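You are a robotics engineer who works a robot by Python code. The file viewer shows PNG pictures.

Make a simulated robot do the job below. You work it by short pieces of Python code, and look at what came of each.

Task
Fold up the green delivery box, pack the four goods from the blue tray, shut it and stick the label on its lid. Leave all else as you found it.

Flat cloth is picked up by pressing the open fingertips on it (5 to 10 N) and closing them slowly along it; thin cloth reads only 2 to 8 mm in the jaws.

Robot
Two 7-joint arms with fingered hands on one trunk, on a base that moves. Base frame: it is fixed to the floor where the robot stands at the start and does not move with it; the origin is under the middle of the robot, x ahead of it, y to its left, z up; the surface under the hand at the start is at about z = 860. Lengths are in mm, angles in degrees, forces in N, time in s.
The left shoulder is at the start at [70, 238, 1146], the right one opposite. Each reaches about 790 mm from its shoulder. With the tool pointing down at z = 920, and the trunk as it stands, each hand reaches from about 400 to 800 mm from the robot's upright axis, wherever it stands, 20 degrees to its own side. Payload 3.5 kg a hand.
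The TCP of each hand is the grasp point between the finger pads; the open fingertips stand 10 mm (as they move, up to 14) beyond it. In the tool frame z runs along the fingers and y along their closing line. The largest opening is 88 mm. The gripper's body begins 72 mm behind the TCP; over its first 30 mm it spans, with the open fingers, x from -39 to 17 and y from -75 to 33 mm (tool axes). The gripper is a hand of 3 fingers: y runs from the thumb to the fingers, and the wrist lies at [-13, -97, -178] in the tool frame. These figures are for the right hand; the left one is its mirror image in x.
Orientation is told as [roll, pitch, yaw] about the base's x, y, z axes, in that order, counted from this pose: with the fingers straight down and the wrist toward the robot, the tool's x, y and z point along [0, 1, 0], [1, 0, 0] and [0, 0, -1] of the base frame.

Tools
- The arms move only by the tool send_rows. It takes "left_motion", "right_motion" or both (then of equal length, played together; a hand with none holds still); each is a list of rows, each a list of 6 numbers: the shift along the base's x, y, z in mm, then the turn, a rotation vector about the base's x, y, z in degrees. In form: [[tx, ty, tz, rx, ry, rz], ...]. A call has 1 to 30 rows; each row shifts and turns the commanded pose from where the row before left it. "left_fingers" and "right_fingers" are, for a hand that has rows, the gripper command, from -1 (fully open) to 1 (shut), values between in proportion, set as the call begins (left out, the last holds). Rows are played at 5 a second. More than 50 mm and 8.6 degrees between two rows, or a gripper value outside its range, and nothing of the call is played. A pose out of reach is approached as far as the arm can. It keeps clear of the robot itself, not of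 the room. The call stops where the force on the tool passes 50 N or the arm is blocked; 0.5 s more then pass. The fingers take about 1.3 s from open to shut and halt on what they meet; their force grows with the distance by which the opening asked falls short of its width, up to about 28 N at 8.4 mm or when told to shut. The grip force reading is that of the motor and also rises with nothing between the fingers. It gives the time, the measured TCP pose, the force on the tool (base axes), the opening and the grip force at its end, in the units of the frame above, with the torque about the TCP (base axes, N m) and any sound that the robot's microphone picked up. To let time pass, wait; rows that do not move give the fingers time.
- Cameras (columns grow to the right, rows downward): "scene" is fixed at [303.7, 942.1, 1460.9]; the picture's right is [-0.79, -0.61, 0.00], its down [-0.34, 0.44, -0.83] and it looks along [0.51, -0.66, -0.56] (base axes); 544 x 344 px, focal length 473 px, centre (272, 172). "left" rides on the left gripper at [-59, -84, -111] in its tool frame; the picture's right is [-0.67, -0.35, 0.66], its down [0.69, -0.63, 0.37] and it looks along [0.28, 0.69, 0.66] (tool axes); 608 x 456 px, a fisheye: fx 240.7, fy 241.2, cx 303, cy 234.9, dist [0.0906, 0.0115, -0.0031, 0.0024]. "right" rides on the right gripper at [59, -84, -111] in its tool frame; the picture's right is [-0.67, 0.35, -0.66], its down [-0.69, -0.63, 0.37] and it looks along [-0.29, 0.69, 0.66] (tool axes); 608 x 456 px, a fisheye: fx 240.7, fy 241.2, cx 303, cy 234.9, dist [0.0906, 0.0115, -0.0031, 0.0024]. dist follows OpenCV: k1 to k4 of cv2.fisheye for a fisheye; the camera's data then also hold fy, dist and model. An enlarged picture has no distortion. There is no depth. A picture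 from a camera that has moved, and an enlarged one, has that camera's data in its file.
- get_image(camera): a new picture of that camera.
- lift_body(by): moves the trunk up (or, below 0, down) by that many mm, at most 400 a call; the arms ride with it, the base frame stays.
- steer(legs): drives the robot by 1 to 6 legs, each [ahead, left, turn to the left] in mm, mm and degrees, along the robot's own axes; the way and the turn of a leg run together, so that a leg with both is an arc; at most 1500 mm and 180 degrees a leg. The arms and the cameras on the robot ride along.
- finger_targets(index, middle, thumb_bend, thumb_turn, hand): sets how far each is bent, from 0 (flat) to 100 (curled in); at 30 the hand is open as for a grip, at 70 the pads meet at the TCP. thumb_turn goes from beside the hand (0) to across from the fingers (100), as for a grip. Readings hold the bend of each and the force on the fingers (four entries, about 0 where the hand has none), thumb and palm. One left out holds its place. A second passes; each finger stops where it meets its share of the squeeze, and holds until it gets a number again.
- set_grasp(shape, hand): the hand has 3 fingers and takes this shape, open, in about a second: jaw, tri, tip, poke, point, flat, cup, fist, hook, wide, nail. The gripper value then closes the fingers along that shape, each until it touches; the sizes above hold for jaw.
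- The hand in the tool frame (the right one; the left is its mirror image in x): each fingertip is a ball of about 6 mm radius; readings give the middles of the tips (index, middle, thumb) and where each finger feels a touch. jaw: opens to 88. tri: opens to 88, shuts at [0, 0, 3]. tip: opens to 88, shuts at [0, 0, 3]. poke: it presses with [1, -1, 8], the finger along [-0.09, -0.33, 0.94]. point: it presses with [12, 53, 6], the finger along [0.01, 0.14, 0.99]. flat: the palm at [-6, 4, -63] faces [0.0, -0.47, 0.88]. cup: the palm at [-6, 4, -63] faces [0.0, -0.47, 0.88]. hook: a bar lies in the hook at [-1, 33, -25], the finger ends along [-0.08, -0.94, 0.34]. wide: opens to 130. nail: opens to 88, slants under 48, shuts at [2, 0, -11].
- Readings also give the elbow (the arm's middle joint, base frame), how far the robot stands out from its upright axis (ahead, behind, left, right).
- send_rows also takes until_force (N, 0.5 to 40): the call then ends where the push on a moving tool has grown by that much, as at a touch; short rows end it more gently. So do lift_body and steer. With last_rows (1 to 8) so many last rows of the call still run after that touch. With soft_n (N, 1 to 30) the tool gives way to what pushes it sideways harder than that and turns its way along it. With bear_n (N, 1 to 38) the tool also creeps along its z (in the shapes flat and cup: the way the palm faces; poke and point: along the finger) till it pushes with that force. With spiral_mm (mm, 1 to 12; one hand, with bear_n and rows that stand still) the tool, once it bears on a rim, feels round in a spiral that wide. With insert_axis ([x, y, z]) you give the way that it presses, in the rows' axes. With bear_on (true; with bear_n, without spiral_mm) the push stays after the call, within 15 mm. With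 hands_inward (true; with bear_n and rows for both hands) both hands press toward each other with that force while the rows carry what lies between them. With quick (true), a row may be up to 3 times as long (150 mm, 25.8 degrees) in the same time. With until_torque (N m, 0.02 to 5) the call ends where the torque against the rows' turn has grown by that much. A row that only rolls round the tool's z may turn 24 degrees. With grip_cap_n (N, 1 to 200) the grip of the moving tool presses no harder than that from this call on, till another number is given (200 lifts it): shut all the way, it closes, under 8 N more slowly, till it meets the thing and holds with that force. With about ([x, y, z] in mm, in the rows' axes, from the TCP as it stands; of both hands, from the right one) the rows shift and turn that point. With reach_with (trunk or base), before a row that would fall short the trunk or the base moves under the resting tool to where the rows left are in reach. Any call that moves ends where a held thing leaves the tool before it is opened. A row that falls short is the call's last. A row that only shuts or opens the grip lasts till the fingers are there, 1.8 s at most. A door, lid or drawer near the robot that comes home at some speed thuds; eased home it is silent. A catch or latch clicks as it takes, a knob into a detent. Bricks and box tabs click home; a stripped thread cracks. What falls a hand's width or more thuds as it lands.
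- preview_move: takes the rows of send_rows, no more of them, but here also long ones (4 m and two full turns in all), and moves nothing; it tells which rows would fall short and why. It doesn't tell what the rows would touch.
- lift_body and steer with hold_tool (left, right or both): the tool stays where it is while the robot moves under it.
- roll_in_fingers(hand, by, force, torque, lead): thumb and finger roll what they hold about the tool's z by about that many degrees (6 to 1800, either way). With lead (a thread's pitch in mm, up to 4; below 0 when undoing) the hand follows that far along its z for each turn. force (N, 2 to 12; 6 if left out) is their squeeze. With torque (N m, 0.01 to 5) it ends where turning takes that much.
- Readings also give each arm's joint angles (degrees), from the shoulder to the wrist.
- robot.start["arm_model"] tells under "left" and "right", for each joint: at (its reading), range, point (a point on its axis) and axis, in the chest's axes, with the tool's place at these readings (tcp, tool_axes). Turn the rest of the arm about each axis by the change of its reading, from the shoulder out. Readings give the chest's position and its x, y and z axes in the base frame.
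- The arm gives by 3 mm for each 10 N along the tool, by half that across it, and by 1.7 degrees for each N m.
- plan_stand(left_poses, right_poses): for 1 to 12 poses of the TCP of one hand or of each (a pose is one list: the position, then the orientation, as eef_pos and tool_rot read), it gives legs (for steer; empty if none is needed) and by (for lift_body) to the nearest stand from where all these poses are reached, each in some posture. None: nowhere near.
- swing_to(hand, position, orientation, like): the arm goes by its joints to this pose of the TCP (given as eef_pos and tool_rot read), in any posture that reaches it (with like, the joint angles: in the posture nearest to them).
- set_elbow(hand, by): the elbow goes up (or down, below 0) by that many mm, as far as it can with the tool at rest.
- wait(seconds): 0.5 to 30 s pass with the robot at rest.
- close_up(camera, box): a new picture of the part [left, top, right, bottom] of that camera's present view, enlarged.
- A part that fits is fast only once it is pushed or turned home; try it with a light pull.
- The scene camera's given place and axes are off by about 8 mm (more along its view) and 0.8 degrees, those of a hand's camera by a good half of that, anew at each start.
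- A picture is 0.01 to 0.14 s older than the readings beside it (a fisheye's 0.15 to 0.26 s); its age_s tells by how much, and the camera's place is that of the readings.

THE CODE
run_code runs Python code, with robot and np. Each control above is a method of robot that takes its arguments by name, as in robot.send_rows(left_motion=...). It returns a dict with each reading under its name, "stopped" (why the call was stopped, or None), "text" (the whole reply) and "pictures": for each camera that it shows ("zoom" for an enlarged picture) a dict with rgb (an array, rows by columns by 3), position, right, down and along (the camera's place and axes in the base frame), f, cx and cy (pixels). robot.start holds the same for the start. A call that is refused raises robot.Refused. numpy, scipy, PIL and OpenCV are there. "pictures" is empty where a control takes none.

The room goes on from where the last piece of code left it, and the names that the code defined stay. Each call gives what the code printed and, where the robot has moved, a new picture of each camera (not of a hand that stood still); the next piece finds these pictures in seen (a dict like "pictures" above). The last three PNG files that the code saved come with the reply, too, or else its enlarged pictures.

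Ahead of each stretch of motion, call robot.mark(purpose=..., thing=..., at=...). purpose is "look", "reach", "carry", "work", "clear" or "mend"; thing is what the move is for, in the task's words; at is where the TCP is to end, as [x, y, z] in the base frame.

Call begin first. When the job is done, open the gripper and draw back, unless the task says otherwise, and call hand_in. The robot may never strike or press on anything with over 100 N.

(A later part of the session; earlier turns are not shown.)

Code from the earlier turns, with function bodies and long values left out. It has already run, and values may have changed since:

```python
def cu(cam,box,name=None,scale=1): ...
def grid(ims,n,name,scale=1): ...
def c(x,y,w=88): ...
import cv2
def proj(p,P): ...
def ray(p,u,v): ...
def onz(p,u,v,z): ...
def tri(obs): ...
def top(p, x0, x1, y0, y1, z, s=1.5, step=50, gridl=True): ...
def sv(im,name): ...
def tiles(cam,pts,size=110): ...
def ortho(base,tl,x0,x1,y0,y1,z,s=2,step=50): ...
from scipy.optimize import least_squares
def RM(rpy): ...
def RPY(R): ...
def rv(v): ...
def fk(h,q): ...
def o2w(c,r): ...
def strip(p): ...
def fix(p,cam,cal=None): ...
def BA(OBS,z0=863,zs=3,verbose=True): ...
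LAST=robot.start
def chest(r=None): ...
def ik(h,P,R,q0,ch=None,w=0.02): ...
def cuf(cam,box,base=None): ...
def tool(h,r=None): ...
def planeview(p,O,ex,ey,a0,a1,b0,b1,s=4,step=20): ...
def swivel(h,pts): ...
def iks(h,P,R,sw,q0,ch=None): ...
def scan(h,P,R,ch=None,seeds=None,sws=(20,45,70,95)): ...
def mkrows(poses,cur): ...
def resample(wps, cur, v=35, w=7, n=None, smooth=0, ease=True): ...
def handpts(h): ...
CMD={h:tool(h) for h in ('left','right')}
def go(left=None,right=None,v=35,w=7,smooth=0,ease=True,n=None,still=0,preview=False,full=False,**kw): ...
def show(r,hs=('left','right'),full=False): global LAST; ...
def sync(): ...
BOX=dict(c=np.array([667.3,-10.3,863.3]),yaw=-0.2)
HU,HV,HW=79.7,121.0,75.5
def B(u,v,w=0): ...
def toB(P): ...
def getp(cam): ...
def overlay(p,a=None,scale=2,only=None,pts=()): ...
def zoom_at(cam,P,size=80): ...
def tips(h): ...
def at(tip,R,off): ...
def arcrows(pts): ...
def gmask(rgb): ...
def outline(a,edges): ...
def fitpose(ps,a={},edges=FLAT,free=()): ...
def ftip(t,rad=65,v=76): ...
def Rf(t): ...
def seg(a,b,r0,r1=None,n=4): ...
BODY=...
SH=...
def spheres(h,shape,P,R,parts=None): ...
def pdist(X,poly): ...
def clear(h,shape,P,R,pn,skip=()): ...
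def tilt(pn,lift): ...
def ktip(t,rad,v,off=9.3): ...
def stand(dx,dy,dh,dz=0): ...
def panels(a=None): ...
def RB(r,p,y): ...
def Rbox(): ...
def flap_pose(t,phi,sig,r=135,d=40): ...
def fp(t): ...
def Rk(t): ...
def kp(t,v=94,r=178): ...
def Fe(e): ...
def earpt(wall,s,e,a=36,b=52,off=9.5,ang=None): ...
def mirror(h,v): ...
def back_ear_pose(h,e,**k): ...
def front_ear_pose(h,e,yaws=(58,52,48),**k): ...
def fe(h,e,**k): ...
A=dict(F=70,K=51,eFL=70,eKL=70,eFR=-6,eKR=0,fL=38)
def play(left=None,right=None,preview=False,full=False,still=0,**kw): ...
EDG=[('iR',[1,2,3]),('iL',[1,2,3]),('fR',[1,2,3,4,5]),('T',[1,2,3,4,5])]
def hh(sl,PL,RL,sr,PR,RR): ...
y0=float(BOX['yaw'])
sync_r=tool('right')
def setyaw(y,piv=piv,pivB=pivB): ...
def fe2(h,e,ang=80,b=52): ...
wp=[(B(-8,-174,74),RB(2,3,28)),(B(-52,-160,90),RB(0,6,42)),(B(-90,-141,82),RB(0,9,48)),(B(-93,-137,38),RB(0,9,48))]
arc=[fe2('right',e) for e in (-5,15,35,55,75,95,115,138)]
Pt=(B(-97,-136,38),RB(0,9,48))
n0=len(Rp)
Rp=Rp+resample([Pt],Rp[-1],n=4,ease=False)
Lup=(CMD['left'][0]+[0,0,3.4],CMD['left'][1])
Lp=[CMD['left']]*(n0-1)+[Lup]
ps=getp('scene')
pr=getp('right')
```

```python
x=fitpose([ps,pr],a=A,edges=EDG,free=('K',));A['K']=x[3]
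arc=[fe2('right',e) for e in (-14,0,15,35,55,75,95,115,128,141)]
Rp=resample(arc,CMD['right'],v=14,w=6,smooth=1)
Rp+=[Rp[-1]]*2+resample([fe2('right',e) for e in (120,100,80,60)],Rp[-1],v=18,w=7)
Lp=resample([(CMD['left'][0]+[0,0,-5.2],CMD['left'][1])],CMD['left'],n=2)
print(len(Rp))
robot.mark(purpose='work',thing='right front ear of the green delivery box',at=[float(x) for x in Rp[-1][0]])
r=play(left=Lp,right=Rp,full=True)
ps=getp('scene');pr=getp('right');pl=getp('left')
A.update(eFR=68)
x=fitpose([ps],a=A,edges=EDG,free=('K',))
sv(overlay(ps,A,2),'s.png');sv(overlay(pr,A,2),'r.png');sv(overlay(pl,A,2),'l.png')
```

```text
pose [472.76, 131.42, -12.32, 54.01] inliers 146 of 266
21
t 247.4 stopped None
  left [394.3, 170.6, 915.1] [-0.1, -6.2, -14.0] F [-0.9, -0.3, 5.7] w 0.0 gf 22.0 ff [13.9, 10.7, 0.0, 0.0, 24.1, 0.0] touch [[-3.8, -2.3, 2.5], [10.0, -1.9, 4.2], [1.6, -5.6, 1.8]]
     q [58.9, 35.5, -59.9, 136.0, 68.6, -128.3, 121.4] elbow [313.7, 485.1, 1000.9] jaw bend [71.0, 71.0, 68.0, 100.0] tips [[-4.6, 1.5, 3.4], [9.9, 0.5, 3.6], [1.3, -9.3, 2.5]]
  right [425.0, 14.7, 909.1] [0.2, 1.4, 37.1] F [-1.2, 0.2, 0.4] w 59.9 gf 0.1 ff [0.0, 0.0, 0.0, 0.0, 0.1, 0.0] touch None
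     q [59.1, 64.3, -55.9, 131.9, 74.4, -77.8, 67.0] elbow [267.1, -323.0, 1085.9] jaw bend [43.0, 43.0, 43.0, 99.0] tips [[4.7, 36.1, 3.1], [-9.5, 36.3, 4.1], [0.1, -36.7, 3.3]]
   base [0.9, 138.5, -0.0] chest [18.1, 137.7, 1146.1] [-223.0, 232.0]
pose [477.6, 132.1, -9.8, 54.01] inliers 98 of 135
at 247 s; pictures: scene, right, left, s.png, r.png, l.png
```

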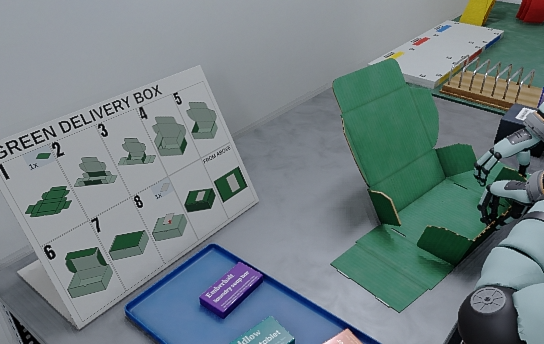

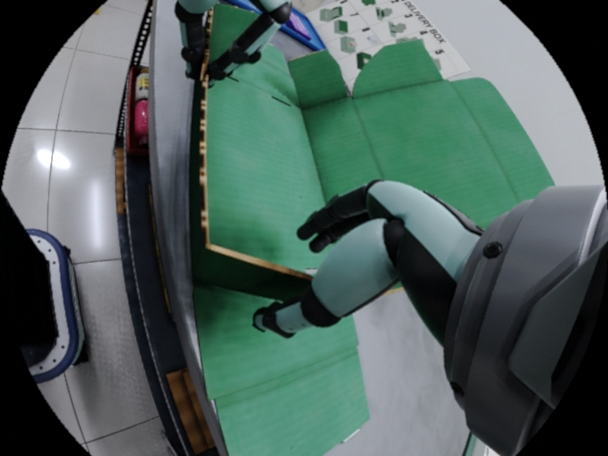

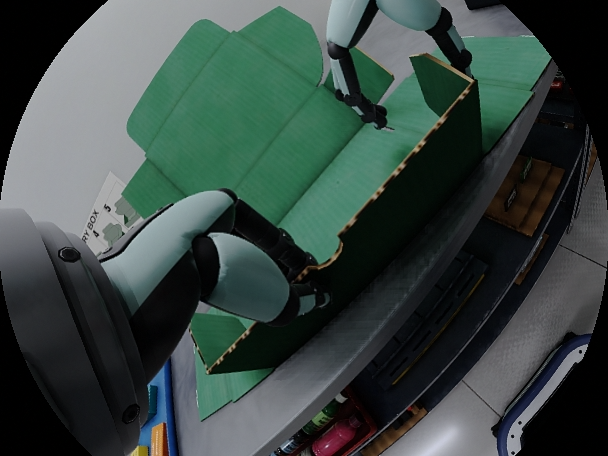

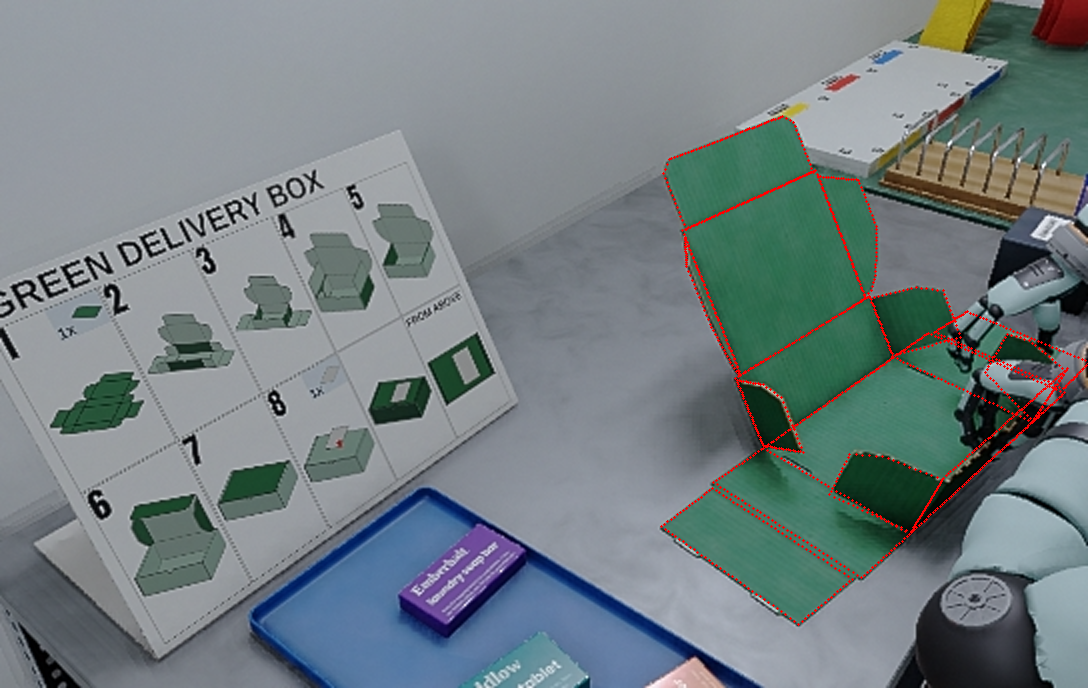

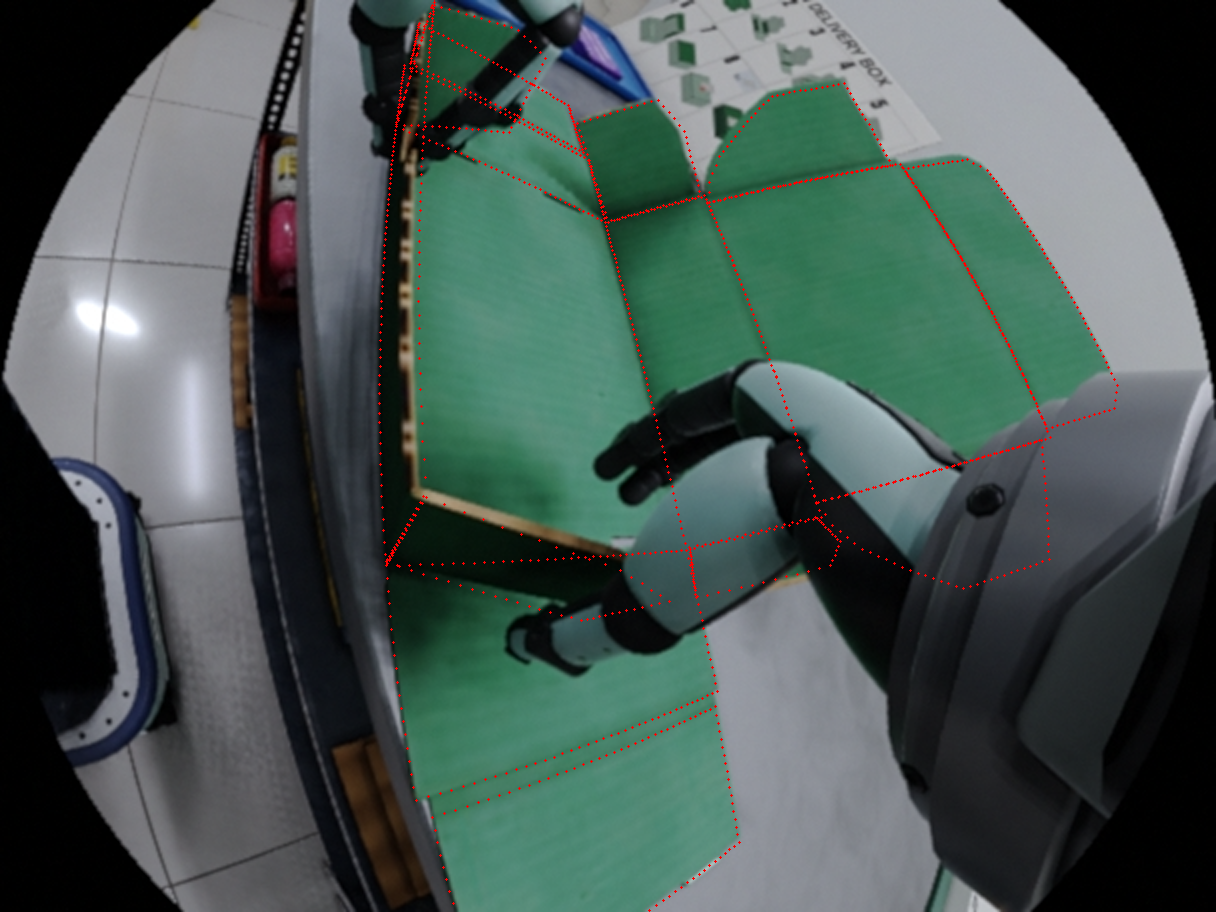

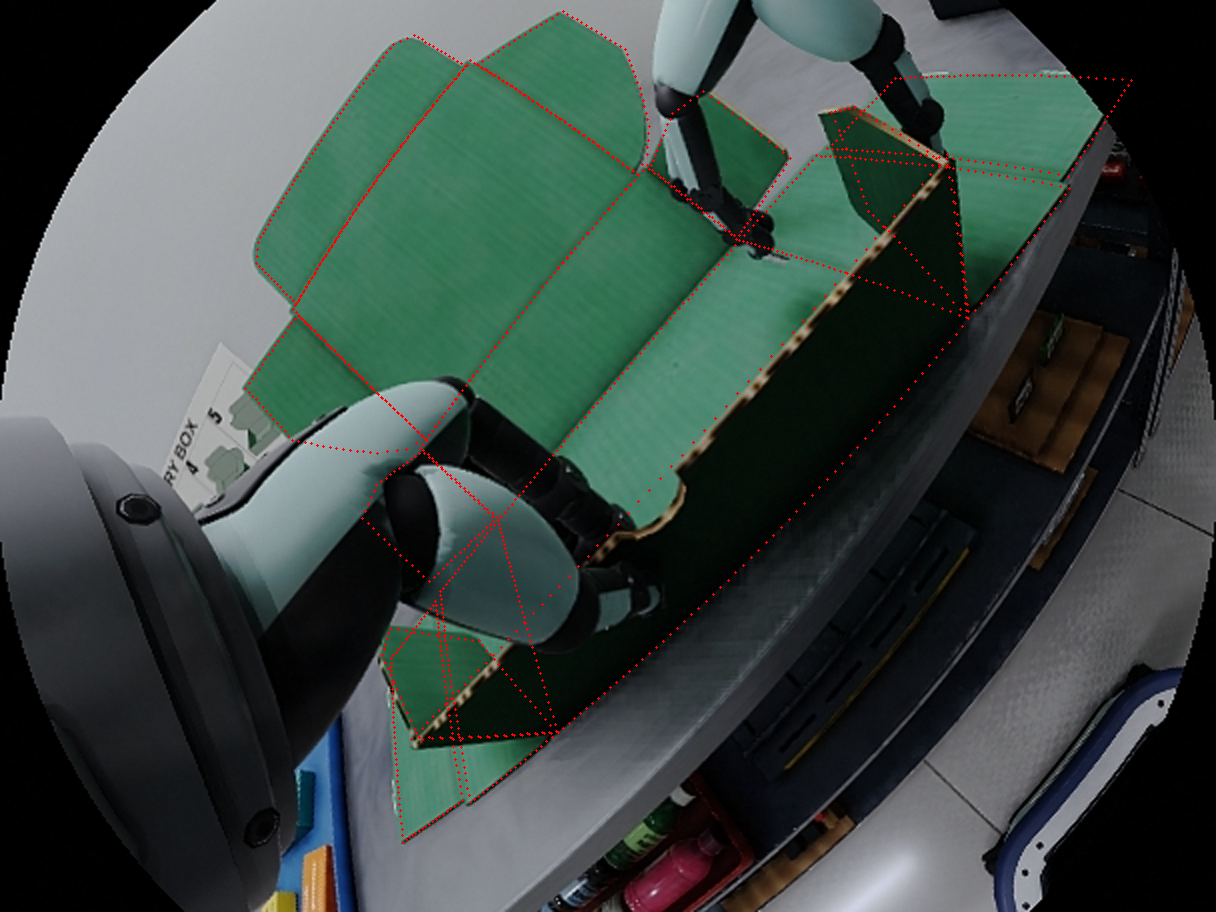

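```python
PR,RR=tool('right')
z=zoom_at('left',PR+RR@[0,0,-35],150)
im=z['rgb'].copy();print(im.shape)
sc=2;im2=cv2.resize(im,None,fx=sc,fy=sc,interpolation=cv2.INTER_CUBIC)
for k,S in spheres('right','jaw60',PR,RR).items():
    if k=='body':continue
    for s_ in S:
        u,v=(proj(z,s_[:3])+.5)*sc-.5;rad=z['f']*s_[3]/np.linalg.norm(s_[:3]-z['position'])*sc
        cv2.circle(im2,(int(u),int(v)),int(rad),{'mid':(255,0,0),'idx':(255,255,0),'th':(255,0,255)}[k],1)
sv(im2,'a.png')
pv=planeview(z,PR+RR@[5,0,0],RR[:,1],RR[:,2],-80,80,-120,20,s=6,step=10);sv(pv,'b.png')
print(RR.T@(np.array(z['position'])-PR))
```

```text
(608, 608, 3)
[189.2 -50.7 -78.7]
at 247 s; pictures: a.png, b.png
```

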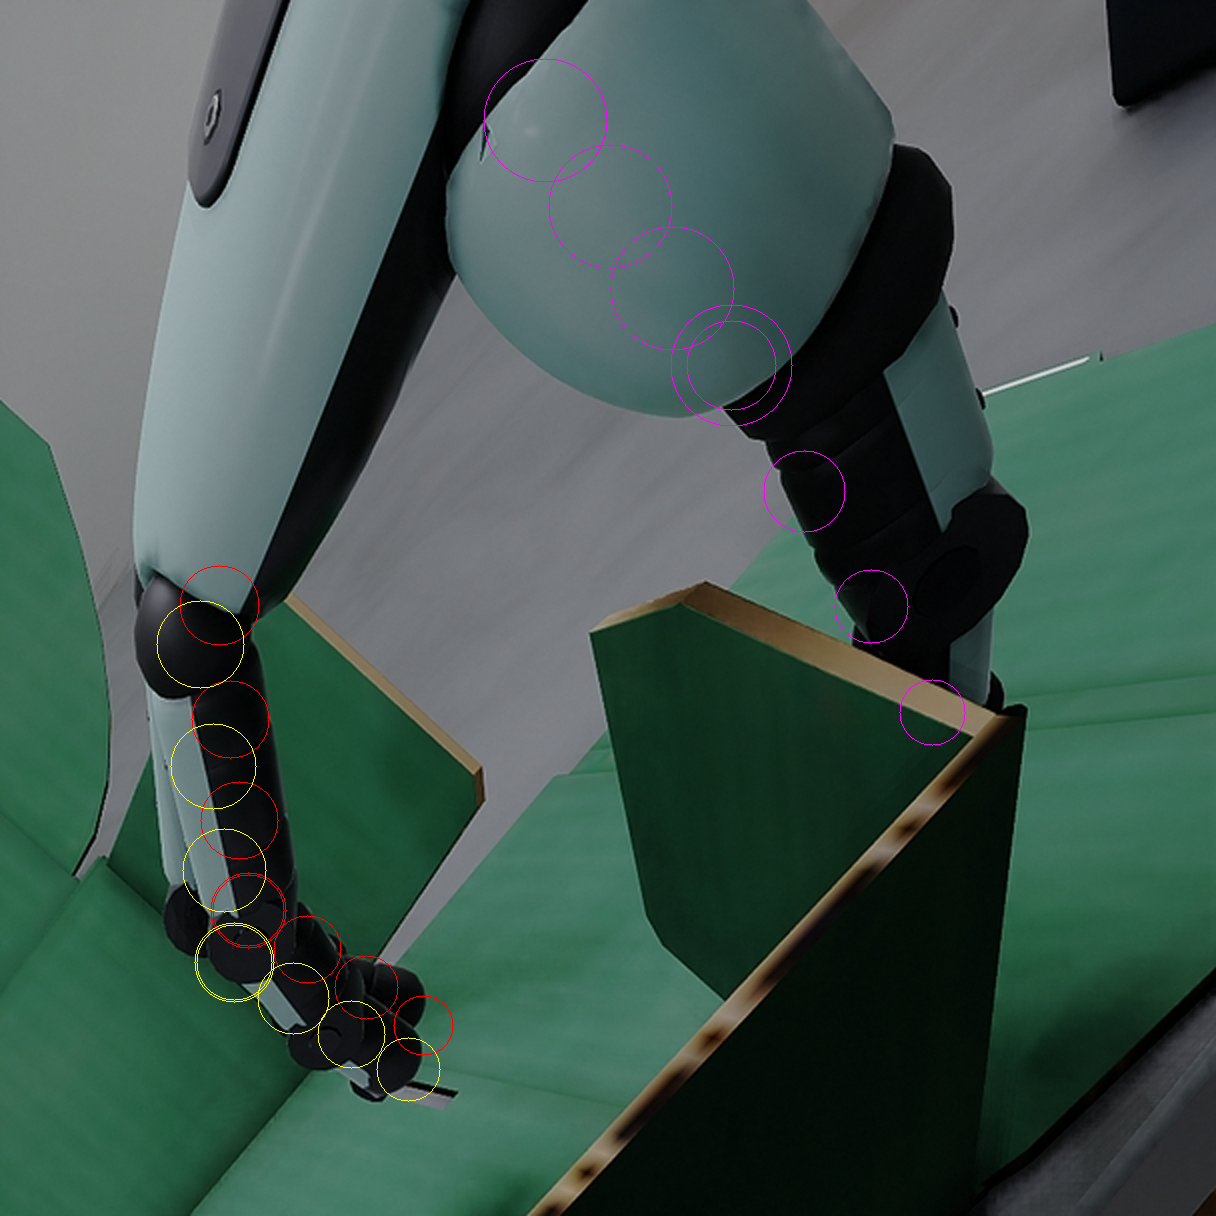

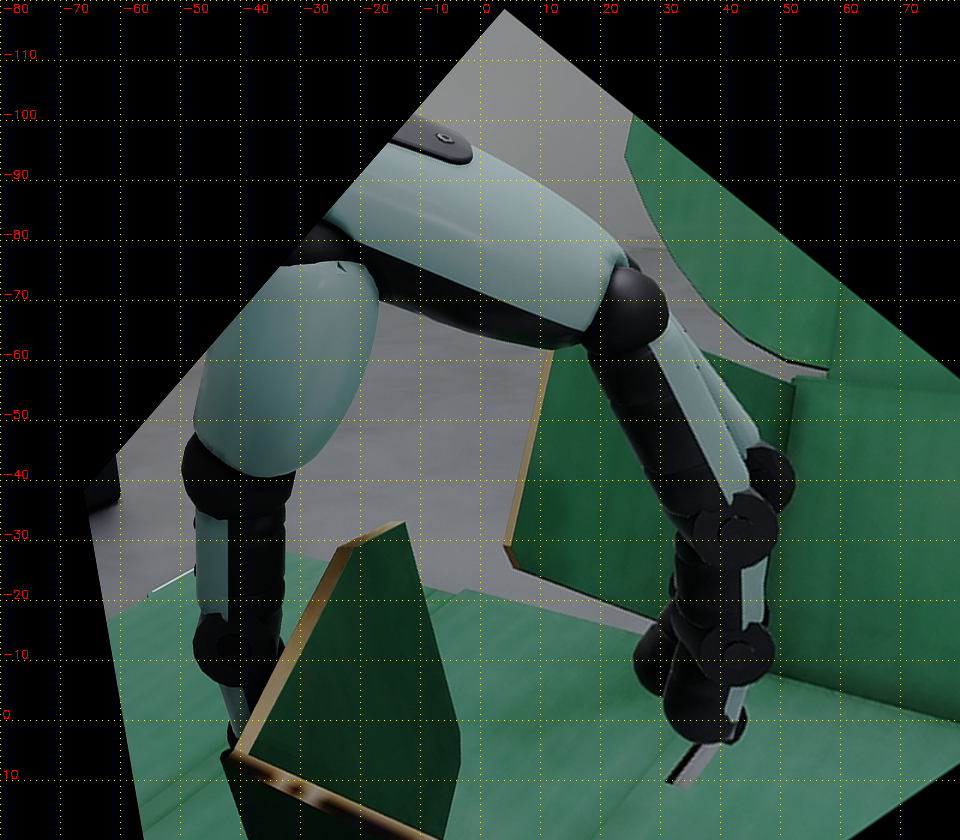

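```python
def chain(base,Ls,tip,sg):
    def f(x):
        a=x[0]+sg*x[1]*np.arange(3);return np.array(base)+np.cumsum(np.array(Ls)[:,None]*np.c_[np.cos(a),np.sin(a)],0)
    s=least_squares(lambda x:f(x)[-1]-tip,[np.radians(90-sg*35),.4],bounds=([-1,0],[4,1.6]));return np.vstack([base,f(s.x)])
def mkshape(op):
    y=op/2+6;z=np.interp(op,[0,60,88,110,130],[3,3,2,-3,-10]);out={}
    for k,base,Ls,x0,x1,sg,rad in (('idx',(24,-66),(42,20,12),8,5,1,(8,7.5,7,6)),('mid',(25,-68),(44,21,12),-12,-9,1,(8,7.5,7,6)),('th',(-26,-74),(38,29,13),0,0,-1,(10,9,7,6))):
        J=chain(base,Ls,np.array([sg*y,z]),sg);S=[]
        for i in range(3):
            n=int(Ls[i]/6)+1
            for t in np.arange(n)/n:
                p=J[i]+(J[i+1]-J[i])*t;r_=rad[i]+(rad[i+1]-rad[i])*t
                if k=='th' and i==0: r_=10+5.5*np.sin(np.pi*min(1,t+.1))
                S.append([x0+(x1-x0)*(i+t)/3,p[0],p[1],r_])
        S.append([x1,*J[3],6]);out[k]=S
    out['palm']=[[x,y_,np.interp(y_,[-30,-17,0,17],[-84,-77,-72,-70]),10] for x in (-14,-7,0,7) for y_ in np.arange(-30,20,6)]
    return out
for op in (0,10,20,30,40,50,60,70,80,88,100,110,130): SH['o%d'%op]=mkshape(op)
BODY=np.array(BODY)[:7]
print(np.round(chain((24,-66),(42,20,12),np.array([36.,3]),1)),np.round(chain((-26,-74),(38,29,13),np.array([-36.,3]),-1)))
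BOXn={'c':BOX['c'].copy(),'yaw':float(BOX['yaw'])}
tl=tips('left');piv=(tl[:2].mean(0)+tl[2])/2;pivB=toB(piv);print(piv,pivB)
def setyaw(y,piv=piv,pivB=pivB):
    BOX['yaw']=y;c=piv-rv([0,0,y])@pivB;BOX['c']=np.array([c[0],c[1],863.3])
setyaw(-13.5);print(BOX,B(-73.3,-278.7))
qL=np.array(LAST['left_joint angles'])
for yaw,roll,pitch in ((-90,0,5),(-90,-14,5),(-70,-10,5),(-70,0,5),(-60,0,5),(-60,-10,5),(-50,0,5)):
  for u,v in ((20,128),(30,128),(30,138)):
    R=Rbox()@rv([0,roll,0])@RM([0,pitch,yaw]);P=B(u,v,0)
    low=min((R@mirror('left',t))[2] for t in ([5,49,2],[-9,50,3]));P=P+[0,0,6-low]
    c=clear('left','o88',P,R,panels(dict(A,K=87,F=77)))
    print(yaw,roll,u,v,'tips',toB(P+R@[2,50,3]),c)
  q,err,pts=iks('left',P,R,50,qL);print('   q',q,round(err,1),pts[3])
BOX.update(c=BOXn['c'].copy(),yaw=BOXn['yaw'])
print(swivel('left',fk('left',qL)[2]@chest()[1].T+chest()[0]))
```

```text
[[ 24. -66.]
 [ 41. -28.]
 [ 41.  -8.]
 [ 36.   3.]] [[-26. -74.]
 [-39. -38.]
 [-40.  -9.]
 [-36.   3.]]
[391.  174.  912.4] [-92.5  26.6  49.1]
{'c': array([474.7, 126.6, 863.3]), 'yaw': -13.5} [ 338.4 -127.3  863.3]
-90 0 20 128 tips [20.7 79.4  5.8] {'idx': ('base', -2), 'mid': ('base', 0), 'th': ('eKL', 0), 'palm': ('eKL', 18), 'body': ('fL', -7)}
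-90 0 30 128 tips [30.7 79.4  5.8] {'idx': ('base', -2), 'mid': ('base', 0), 'th': ('eKL', -1), 'palm': ('fL', 15), 'body': ('fL', -17)}
-90 0 30 138 tips [30.7 89.4  5.8] {'idx': ('base', -2), 'mid': ('base', 0), 'th': ('eKL', 6), 'palm': ('eKL', 11), 'body': ('fL', -15)}
   q [  57.7   32.3  -31.4   82.7  109.4 -110.5  -29.1] 0.0 [ 315.7  477.8 1000.6]
-90 -14 20 128 tips [23.6 79.4  7.5] {'idx': ('base', -2), 'mid': ('base', 3), 'th': ('eKL', 3), 'palm': ('eFL', 13), 'body': ('fL', 23)}
-90 -14 30 128 tips [33.6 79.4  7.5] {'idx': ('base', -2), 'mid': ('base', 3), 'th': ('eKL', -1), 'palm': ('eFL', 18), 'body': ('fL', 14)}
-90 -14 30 138 tips [33.6 89.4  7.5] {'idx': ('base', -2), 'mid': ('base', 3), 'th': ('eKL', 5), 'palm': ('eFL', 15), 'body': ('fL', 12)}
   q [ 50.4  35.7 -29.7  95.9  96.2 -97.3 -35.7] 0.0 [288.1 504.3 979.7]
-70 -10 20 128 tips [39.1 82.5  7. ] {'idx': ('base', -2), 'mid': ('base', 3), 'th': ('eFL', 2), 'palm': ('eFL', 17), 'body': ('eFL', 23)}
-70 -10 30 128 tips [49.1 82.5  7. ] {'idx': ('base', -2), 'mid': ('base', 3), 'th': ('eKL', -4), 'palm': ('eKL', 16), 'body': ('fL', 15)}
-70 -10 30 138 tips [49.1 92.5  7. ] {'idx': ('base', -2), 'mid': ('base', 3), 'th': ('eKL', 2), 'palm': ('eKL', 11), 'body': ('fL', 13)}
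   q [ 49.4  35.6 -30.3  97.9  88.4 -94.2 -15. ] 0.0 [284.7 504.8 975.7]
-70 0 20 128 tips [37.3 82.5  5.8] {'idx': ('base', -2), 'mid': ('base', 0), 'th': ('eKL', 0), 'palm': ('eKL', 17), 'body': ('fL', 4)}
-70 0 30 128 tips [47.3 82.5  5.8] {'idx': ('base', -2), 'mid': ('base', 0), 'th': ('eKL', -2), 'palm': ('eKL', 14), 'body': ('fL', -5)}
-70 0 30 138 tips [47.3 92.5  5.8] {'idx': ('base', -2), 'mid': ('base', 0), 'th': ('eKL', 4), 'palm': ('eKL', 9), 'body': ('fL', -7)}
   q [  55.    33.4  -31.1   89.2   98.6 -104.   -10.5] 0.0 [305.9 487.1 991.8]
-60 0 20 128 tips [44.9 86.2  5.8] {'idx': ('base', -2), 'mid': ('base', 0), 'th': ('eKL', 2), 'palm': ('eKL', 16), 'body': ('fL', 8)}
-60 0 30 128 tips [54.9 86.2  5.8] {'idx': ('base', -2), 'mid': ('base', 0), 'th': ('eKL', -3), 'palm': ('eKL', 13), 'body': ('fL', -1)}
-60 0 30 138 tips [54.9 96.2  5.8] {'idx': ('base', -2), 'mid': ('base', 0), 'th': ('eKL', 2), 'palm': ('eKL', 8), 'body': ('fL', -4)}
   q [  54.    33.6  -31.3   92.    93.1 -102.4   -0.1] 0.0 [302.3 489.4 988.1]
-60 -10 20 128 tips [46.6 86.2  6.9] {'idx': ('base', -2), 'mid': ('base', 2), 'th': ('eFL', -1), 'palm': ('eFL', 17), 'body': ('eFL', 20)}
-60 -10 30 128 tips [56.6 86.2  6.9] {'idx': ('base', -2), 'mid': ('base', 2), 'th': ('eKL', -4), 'palm': ('eKL', 15), 'body': ('fL', 19)}
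-60 -10 30 138 tips [56.6 96.2  6.9] {'idx': ('base', -2), 'mid': ('base', 2), 'th': ('eKL', 0), 'palm': ('eKL', 9), 'body': ('fL', 17)}
   q [ 48.3  35.6 -30.7 100.2  82.4 -92.4  -4.4] 0.0 [280.3 506.4 971.4]
-50 0 20 128 tips [51.8 91.2  5.8] {'idx': ('base', -2), 'mid': ('base', 0), 'th': ('eKL', 4), 'palm': ('eKL', 14), 'body': ('fL', 12)}
-50 0 30 128 tips [61.8 91.2  5.8] {'idx': ('base', -2), 'mid': ('base', 0), 'th': ('eKL', -3), 'palm': ('eKL', 12), 'body': ('fL', 3)}
-50 0 30 138 tips [ 61.8 101.2   5.8] {'idx': ('base', -2), 'mid': ('base', 0), 'th': ('eKL', 1), 'palm': ('eKL', 7), 'body': ('fL', 0)}
   q [  53.3   33.6  -31.7   94.4   87.9 -102.1   11. ] 0.0 [299.8 490.2 985.1]
63.975477986778344
at 247 s; pictures: none, as the robot has not moved
```

```python
setyaw(-13.5)
def earcorner(K,e=70,a=69.3,b=50.5,s=1):
    Kr,er=np.radians([K,e]);along=np.array([np.cos(Kr),0,np.sin(Kr)]);nin=np.array([-np.sin(Kr),0,np.cos(Kr)])
    return B(*(np.array([HU,s*120,0])+a*along+b*(np.array([0,s,0])*np.cos(er)+nin*np.sin(er))))
def crotch(K,roll,pitch,yaw,px=0,py=4,lift=0):
    R=Rbox()@rv([0,roll,0])@RM([0,pitch,yaw]);return at(earcorner(K)+[0,0,lift],R,[px,py,np.interp(py,[-17,0,17],[-67,-62,-60])])
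for shp,pitch in (('o130',14),('o130',18),('o110',8),('o110',12)):
  for yaw,roll,px in ((-90,-15,0),(-90,-20,0),(-90,-20,-6),(-80,-20,0)):
    P,R=crotch(87,roll,pitch,yaw,px);S=spheres('left',shp,P,R)
    print(shp,pitch,yaw,roll,px,'idx',toB(S['idx'][-1,:3]),'mid',toB(S['mid'][-1,:3]),clear('left',shp,P,R,panels(dict(A,K=87,F=77))))
BOX.update(c=BOXn['c'].copy(),yaw=BOXn['yaw'])
```

```text
o130 14 -90 -15 0 idx [54.5 92.   2.6] mid [67.5 90.8  7.9] {'idx': ('base', -5), 'mid': ('base', 0), 'th': ('eKL', 19), 'palm': ('eKL', -2), 'body': ('fL', -14)}
o130 14 -90 -20 0 idx [60.5 92.   4.5] mid [72.9 90.8 10.8] {'idx': ('base', -3), 'mid': ('K', 0), 'th': ('eKL', 19), 'palm': ('eKL', -2), 'body': ('fL', -8)}
o130 14 -90 -20 -6 idx [65.8 91.5  7.2] mid [78.2 90.3 13.6] {'idx': ('base', 0), 'mid': ('K', -5), 'th': ('fL', 20), 'palm': ('eKL', -1), 'body': ('fL', -14)}
o130 14 -80 -20 0 idx [67.9 92.7  7.2] mid [80.3 94.  13.5] {'idx': ('base', 0), 'mid': ('K', -7), 'th': ('eKL', 18), 'palm': ('eKL', -2), 'body': ('fL', -3)}
o130 18 -90 -15 0 idx [55.3 97.1 -0.3] mid [68.3 95.8  4.9] {'idx': ('base', -7), 'mid': ('base', -3), 'th': ('eKL', 19), 'palm': ('eKL', -2), 'body': ('fL', -14)}
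o130 18 -90 -20 0 idx [61.5 97.1  1.7] mid [74.  95.8  8. ] {'idx': ('base', -6), 'mid': ('K', -1), 'th': ('eKL', 19), 'palm': ('eKL', -2), 'body': ('fL', -9)}
o130 18 -90 -20 -6 idx [66.8 96.5  4.4] mid [79.3 95.3 10.6] {'idx': ('base', -3), 'mid': ('K', -7), 'th': ('fL', 19), 'palm': ('eKL', -1), 'body': ('fL', -14)}
o130 18 -80 -20 0 idx [68.1 97.7  4.1] mid [80.5 98.9 10.4] {'idx': ('base', -3), 'mid': ('K', -7), 'th': ('eKL', 18), 'palm': ('eKL', -2), 'body': ('fL', -4)}
o110 8 -90 -15 0 idx [55.6 96.1  3.8] mid [68.5 95.1  9.1] {'idx': ('base', -4), 'mid': ('base', 2), 'th': ('eKL', 18), 'palm': ('eKL', -2), 'body': ('fL', -11)}
o110 8 -90 -20 0 idx [61.5 96.1  5.7] mid [73.9 95.1 12.2] {'idx': ('base', -2), 'mid': ('K', -1), 'th': ('eKL', 18), 'palm': ('eKL', -2), 'body': ('fL', -7)}
o110 8 -90 -20 -6 idx [66.8 95.7  8.5] mid [79.2 94.7 14.9] {'idx': ('base', 1), 'mid': ('K', -6), 'th': ('eKL', 19), 'palm': ('eKL', -1), 'body': ('fL', -12)}
o110 8 -80 -20 0 idx [68.2 96.9  8.2] mid [80.5 98.4 14.6] {'idx': ('base', 1), 'mid': ('K', -7), 'th': ('eKL', 16), 'palm': ('eKL', -2), 'body': ('fL', 0)}
o110 12 -90 -15 0 idx [ 56.3 101.1   1.1] mid [ 69.2 100.    6.4] {'idx': ('base', -6), 'mid': ('base', -1), 'th': ('eKL', 18), 'palm': ('eKL', -2), 'body': ('fL', -13)}
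o110 12 -90 -20 0 idx [ 62.4 101.1   3.2] mid [ 74.8 100.    9.6] {'idx': ('base', -4), 'mid': ('K', -2), 'th': ('eKL', 18), 'palm': ('eKL', -2), 'body': ('fL', -8)}
o110 12 -90 -20 -6 idx [ 67.7 100.6   5.9] mid [80.1 99.6 12.3] {'idx': ('base', -2), 'mid': ('K', -7), 'th': ('eKL', 19), 'palm': ('eKL', -1), 'body': ('fL', -14)}
o110 12 -80 -20 0 idx [ 68.3 101.9   5.3] mid [ 80.7 103.3  11.7] {'idx': ('base', -2), 'mid': ('K', -7), 'th': ('eKL', 17), 'palm': ('eKL', -2), 'body': ('fL', -2)}
at 247 s; pictures: none, as the robot has not moved
```

```python
A.update(eFR=73,K=54)
CMD['right']=tool('right');PR,RR=tool('right');print(toB(PR))
PL,RL=CMD['left'];Rz=rv([0,0,-3.5])
Lt=(piv+Rz@(PL-piv)+[-2,0,0],Rz@RL)
Lup=(PL+[0,0,5.6],RL);Lt=(Lt[0]+[0,0,5.6],Lt[1])
wp=[(B(-32,-128,88),RB(0,0,47)),(B(-26,-185,90),RB(0,0,46))]
setyaw(-13.5);wp+=[(B(0,-240,55),RB(0,0,46)),(B(0,-240,24),RB(0,0,46))];BOX.update(c=BOXn['c'].copy(),yaw=BOXn['yaw'])
Rp=resample(wp,CMD['right'],v=26,w=7,smooth=1)
for P,R in Rp: print(toB(P),clear('right','o60',P,R,panels(A)))
Lp=[CMD['left']]*2+[Lup]+resample([Lt],Lup,n=3)
robot.mark(purpose='reach',thing='right side panel of the green delivery box (to hold it down; left hand turns the blank)',at=[float(x) for x in wp[-1][0]])
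r=play(left=Lp,right=Rp,full=True)
ps=getp('scene');pr=getp('right');pl=getp('left')
setyaw(-13.5)
x=fitpose([ps,pr],a=A,edges=EDG,free=('K',));print(B(-73.3,-278.7))
sv(overlay(ps,A,2),'s.png');sv(overlay(pr,A,2),'r.png')
```

```text
[ -31.9 -124.6   45.8]
[ -31.9 -125.9   61.5] {'idx': ('eFR', 37), 'mid': ('eFR', 30), 'th': ('eFR', 13), 'palm': ('eFR', 50), 'body': ('eFR', 65)}
[ -31.4 -132.3   78.4] {'idx': ('eFR', 32), 'mid': ('eFR', 27), 'th': ('eFR', 18), 'palm': ('eFR', 65), 'body': ('eFR', 83)}
[ -29.7 -149.4   87.6] {'idx': ('eFR', 20), 'mid': ('eFR', 18), 'th': ('eFR', 35), 'palm': ('eKR', 72), 'body': ('eFR', 98)}
[ -27.2 -172.9   87.8] {'idx': ('eFR', 11), 'mid': ('eFR', 21), 'th': ('eFR', 57), 'palm': ('eKR', 74), 'body': ('eFR', 110)}
[ -24.3 -196.1   81.8] {'idx': ('eFR', 24), 'mid': ('eKR', 33), 'th': ('iR', 75), 'palm': ('eKR', 78), 'body': ('eFR', 120)}
[ -21.3 -218.1   70.8] {'idx': ('eKR', 42), 'mid': ('eKR', 46), 'th': ('iR', 64), 'palm': ('eFR', 83), 'body': ('eFR', 128)}
[ -18.8 -235.7   56. ] {'idx': ('iR', 42), 'mid': ('iR', 41), 'th': ('iR', 49), 'palm': ('eKR', 87), 'body': ('iR', 130)}
[ -17.6 -244.    38.9] {'idx': ('iR', 25), 'mid': ('iR', 23), 'th': ('iR', 32), 'palm': ('eKR', 87), 'body': ('iR', 113)}
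[ -17.4 -245.4   24. ] {'idx': ('iR', 10), 'mid': ('iR', 9), 'th': ('iR', 17), 'palm': ('iR', 78), 'body': ('iR', 98)}
t 249.7 stopped None
  left [391.6, 169.1, 918.5] [0.1, -6.1, -17.5] F [1.0, -1.4, -1.0] w 0.0 gf 21.8 ff [14.4, 8.6, 0.0, 0.0, 22.8, 0.1] touch [[-4.0, -0.7, 2.9], [8.9, -3.1, 3.2], [1.1, -5.3, 2.0]]
     q [59.0, 36.6, -59.1, 137.0, 68.2, -124.8, 116.8] elbow [313.3, 491.6, 1005.1] jaw bend [71.0, 72.0, 68.0, 100.0] tips [[-3.8, 2.5, 2.5], [10.1, 0.1, 2.7], [0.6, -8.0, 2.7]]
  right [416.9, -111.7, 885.7] [-0.2, 0.1, 32.3] F [0.1, -0.7, 0.4] w 59.9 gf 0.0 ff [0.1, 0.0, 0.0, 0.0, 0.1, 0.0] touch None
     q [40.8, 87.4, -48.1, 132.3, 71.0, -52.1, 48.6] elbow [161.3, -388.3, 1137.5] jaw bend [43.0, 43.0, 43.0, 99.0] tips [[5.7, 34.4, 3.7], [-9.5, 36.3, 4.1], [0.1, -36.7, 3.3]]
   base [0.9, 138.5, -0.0] chest [18.5, 137.5, 1146.1] [-223.0, 232.0]
pose [473.29, 133.22, -9.25, 53.45] inliers 159 of 244
[ 356.1 -130.1  863.3]
at 250 s; pictures: scene, right, left, s.png, r.png
```

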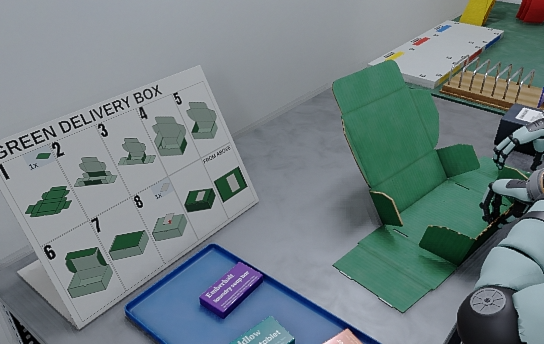

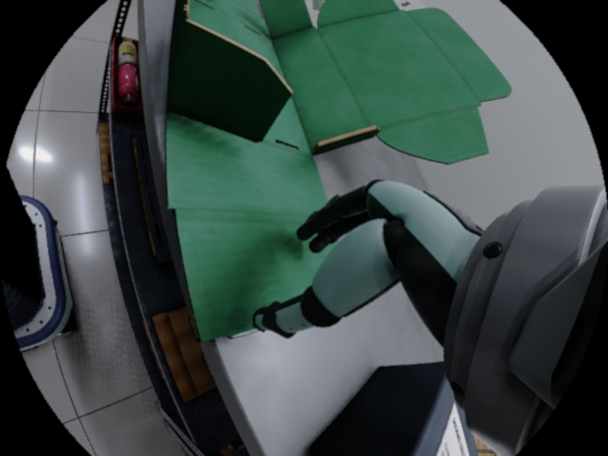

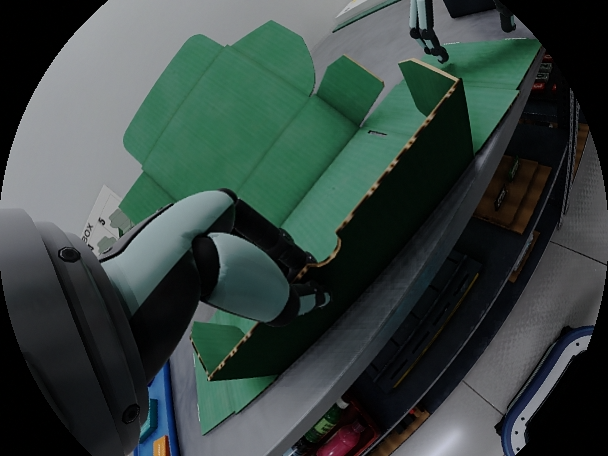

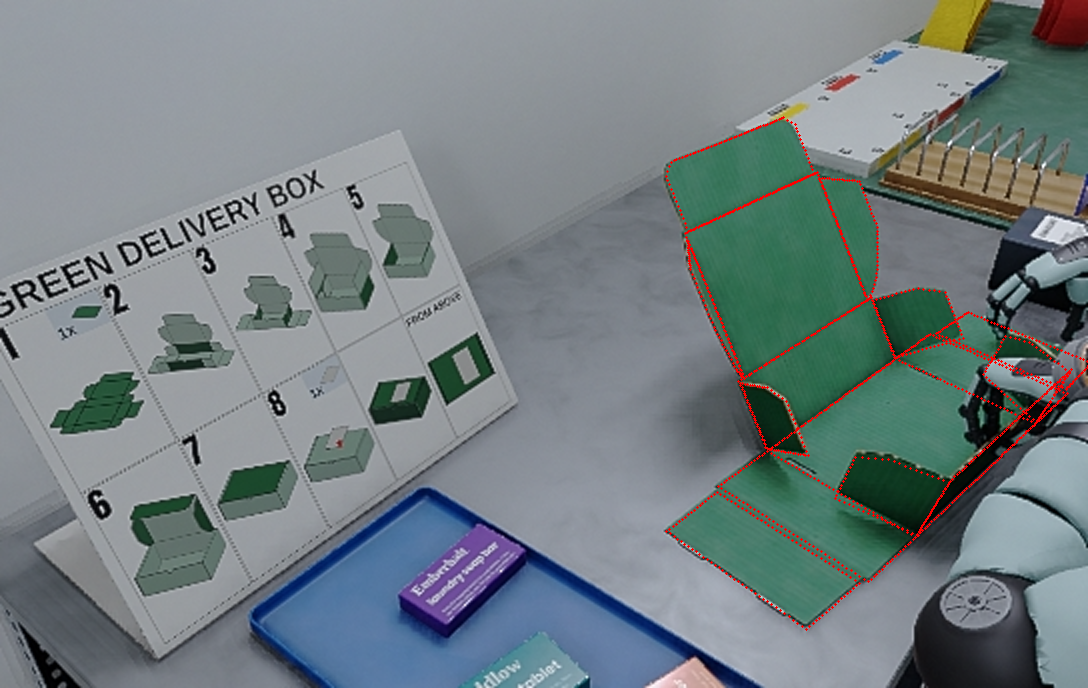

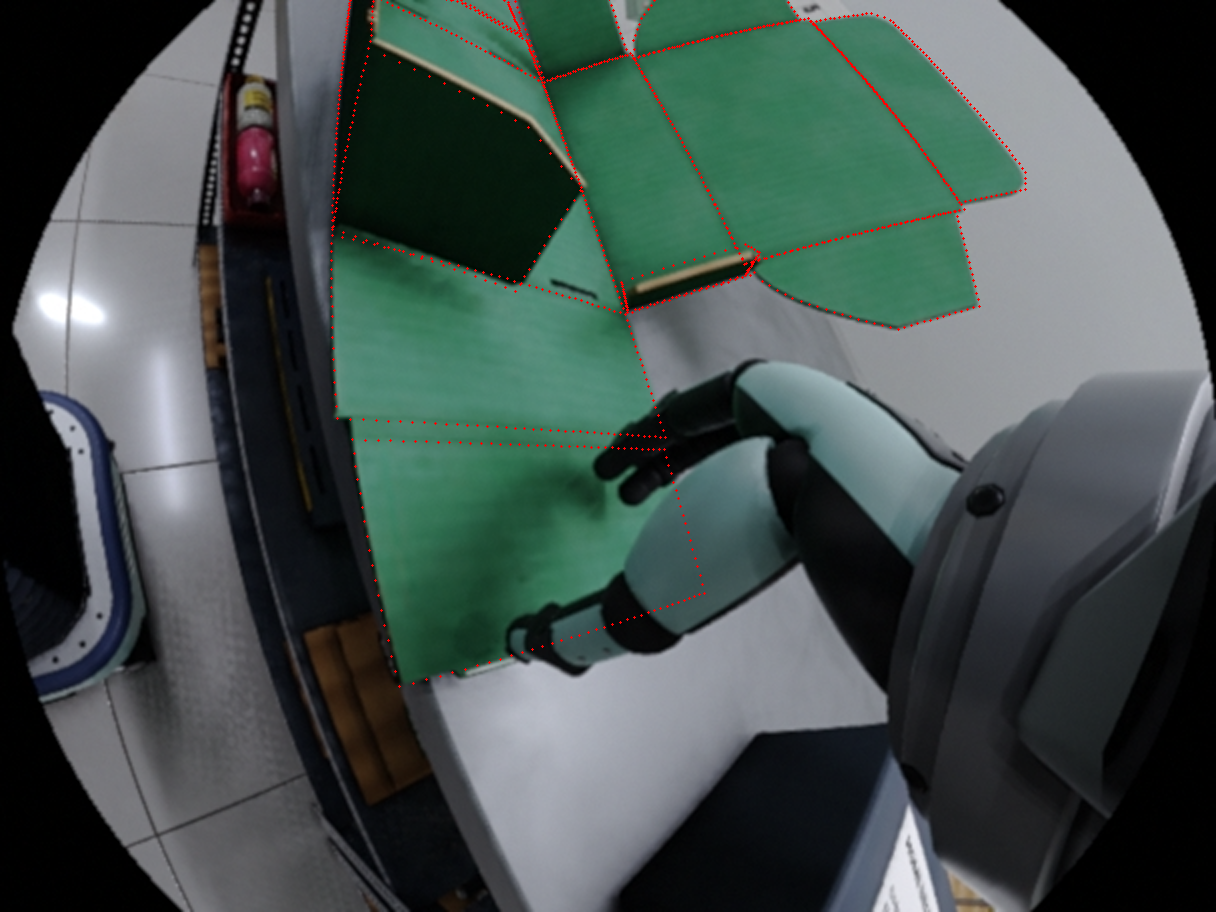

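```python
for uv in ((408,690),(440,760),(500,870)):
    pass
print('table edge',[onz(pr,u/2-.25,v/2-.25,860).round(1) for u,v in ((430,688),(470,775),(515,870))],'corner',onz(pr,400/2,686/2,863.3))
PL,RL=CMD['left'];Rz=rv([0,0,5]);tl=tips('left');piv=(tl[:2].mean(0)+tl[2])/2
Lt=(piv+Rz@(PL-piv)+[-15,0,-1.2],Rz@RL)
Lp=resample([Lt],CMD['left'],n=4)
robot.mark(purpose='work',thing='green delivery box (pull it to the table edge)',at=[float(x) for x in Lt[0]])
r=play(left=Lp,full=True)
ps=getp('scene');pr=getp('right')
BOX['c'][0]-=15
x=fitpose([ps,pr],a=A,edges=EDG,free=('K',));print(B(-73.3,-278.7),toB(tips('right')[0]),toB(tips('right')[1]),toB(tips('right')[2]))
sv(overlay(pr,A,2),'r.png')
```

```text
table edge [array([ 365.6, -134.7,  860. ]), array([ 366.3, -163.5,  860. ]), array([ 366. , -197.7,  860. ])] corner [ 356.5 -130.3  863.3]
t 250.7 stopped None
  left [378.1, 170.4, 918.3] [0.0, -6.1, -12.6] F [0.5, -0.5, -0.5] w 0.0 gf 21.6 ff [12.3, 10.4, 0.0, 0.2, 22.8, 0.0] touch [[-4.3, -2.5, 3.3], [9.6, -3.2, 4.1], [1.4, -5.3, 2.0]]
     q [59.3, 34.2, -61.2, 138.7, 73.1, -136.1, 129.7] elbow [315.2, 477.2, 997.7] jaw bend [71.0, 71.0, 68.0, 100.0] tips [[-4.0, 1.5, 3.0], [10.0, 0.6, 2.9], [0.6, -8.0, 2.7]]
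   base [0.9, 138.5, -0.0] chest [18.4, 137.4, 1146.1] [-223.0, 232.0]
pose [461.06, 136.88, -7.78, 53.48] inliers 155 of 232
[ 350.7 -129.3  863.3] [  13.  -226.6   16.2] [  23.5 -237.4   13.5] [ -39.2 -274.6   23.4]
at 251 s; pictures: scene, left, r.png
```

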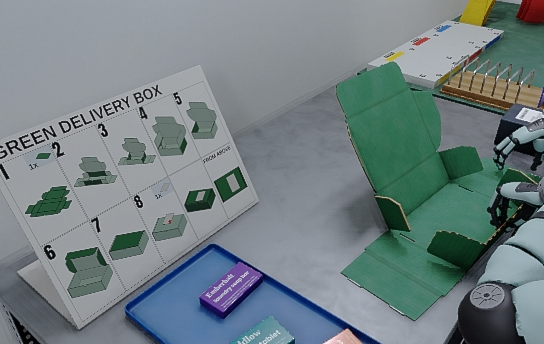

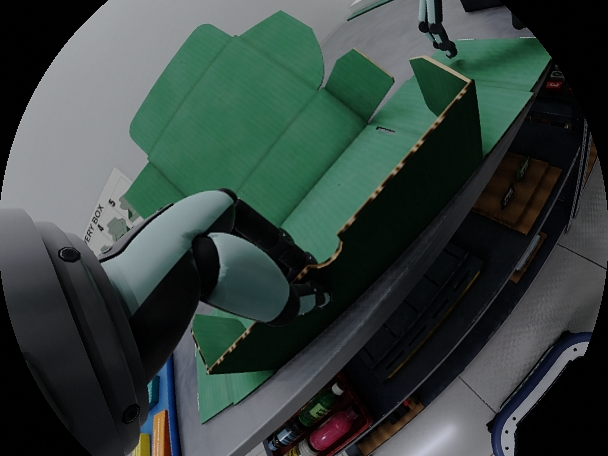

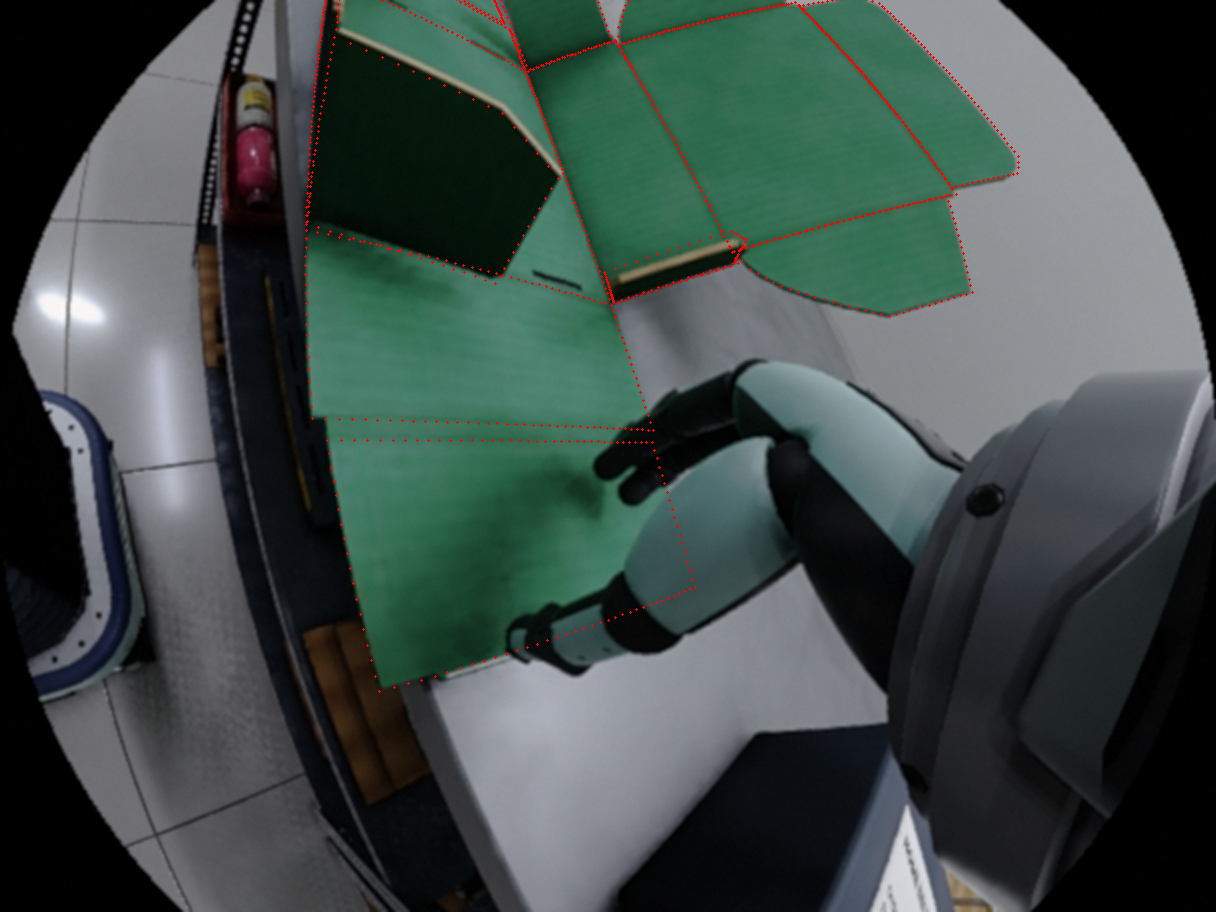

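```python
PL,RL=CMD['left'];Rz=rv([0,0,-4]);tl=tips('left');piv=(tl[:2].mean(0)+tl[2])/2
Lt=(piv+Rz@(PL-piv)+[-11,0,-0.5],Rz@RL)
Lp=resample([Lt],CMD['left'],n=3)
CMD['right']=tool('right');PR,RR=CMD['right']
Rt=(np.array([PR[0]+4,PR[1]+16,863.3+12.5]),RR)
Rp=resample([Rt],CMD['right'],n=3)
robot.mark(purpose='reach',thing='right side panel of the green delivery box (hold it down)',at=[float(x) for x in Rt[0]])
r=play(left=Lp,right=Rp)
r=show(robot.send_rows(right_motion=[[0.]*6]*2,bear_n=20,bear_on=True),full=True)
ps=getp('scene');pr=getp('right');pl=getp('left')
BOX['c'][0]-=10
x=fitpose([ps,pr],a=A,edges=EDG,free=('K',));print(B(-73.3,-278.7))
sv(overlay(pr,A,2),'r.png');sv(overlay(pl,A,2),'l.png')
```

```text
t 251.8 stopped None
  left [365.5, 171.2, 916.8] [-0.2, -6.1, -16.3] F [-0.7, 0.3, 0.2] w 0.0 gf 22.5 ff [14.5, 8.6, 0.0, 0.1, 22.9, 0.0] touch [[-4.4, -0.1, 3.3], [8.0, -3.7, 2.6], [0.8, -5.1, 2.7]]
  right [422.3, -92.1, 876.7] [-0.3, 0.1, 32.3] F [-0.7, 0.6, -0.2] w 59.9 gf 0.0 ff [0.1, 0.0, 0.0, 0.0, 0.0, 0.0] touch None
t 252.6 stopped None
  left [366.2, 172.3, 917.6] [-0.2, -6.1, -16.3] F [1.0, -1.1, -0.8] w 0.0 gf 21.4 ff [14.0, 9.0, 0.0, 0.0, 22.6, 0.0] touch [[-3.6, -1.0, 3.3], [8.8, -3.0, 3.2], [0.9, -4.2, 1.8]]
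     q [58.2, 35.4, -61.4, 140.8, 70.8, -132.4, 125.2] elbow [311.0, 485.6, 997.6] jaw bend [71.0, 72.0, 68.0, 100.0] tips [[-4.5, 2.4, 2.9], [10.0, 0.9, 2.9], [0.6, -8.0, 2.7]]
  right [423.8, -92.3, 872.3] [-0.3, -0.3, 32.5] F [0.8, -1.3, 20.0] w 59.0 gf 0.1 ff [3.4, 6.9, 0.0, 0.1, 8.3, 0.0] touch [[7.6, 37.6, 9.3], [-7.6, 36.7, 8.6], [3.3, -41.0, 8.8]]
     q [41.3, 81.4, -49.4, 131.0, 66.9, -56.0, 52.0] elbow [180.3, -381.7, 1110.8] jaw bend [43.0, 43.0, 43.0, 99.0] tips [[4.6, 35.2, 2.8], [-10.0, 35.0, 2.8], [0.1, -36.6, 1.8]]
   base [0.9, 138.5, -0.0] chest [17.2, 138.1, 1146.0] [-223.0, 232.0]
pose [450.65, 136.72, -8.11, 54.82] inliers 152 of 221
[ 338.8 -128.9  863.3]
at 253 s; pictures: scene, right, left, r.png, l.png
```

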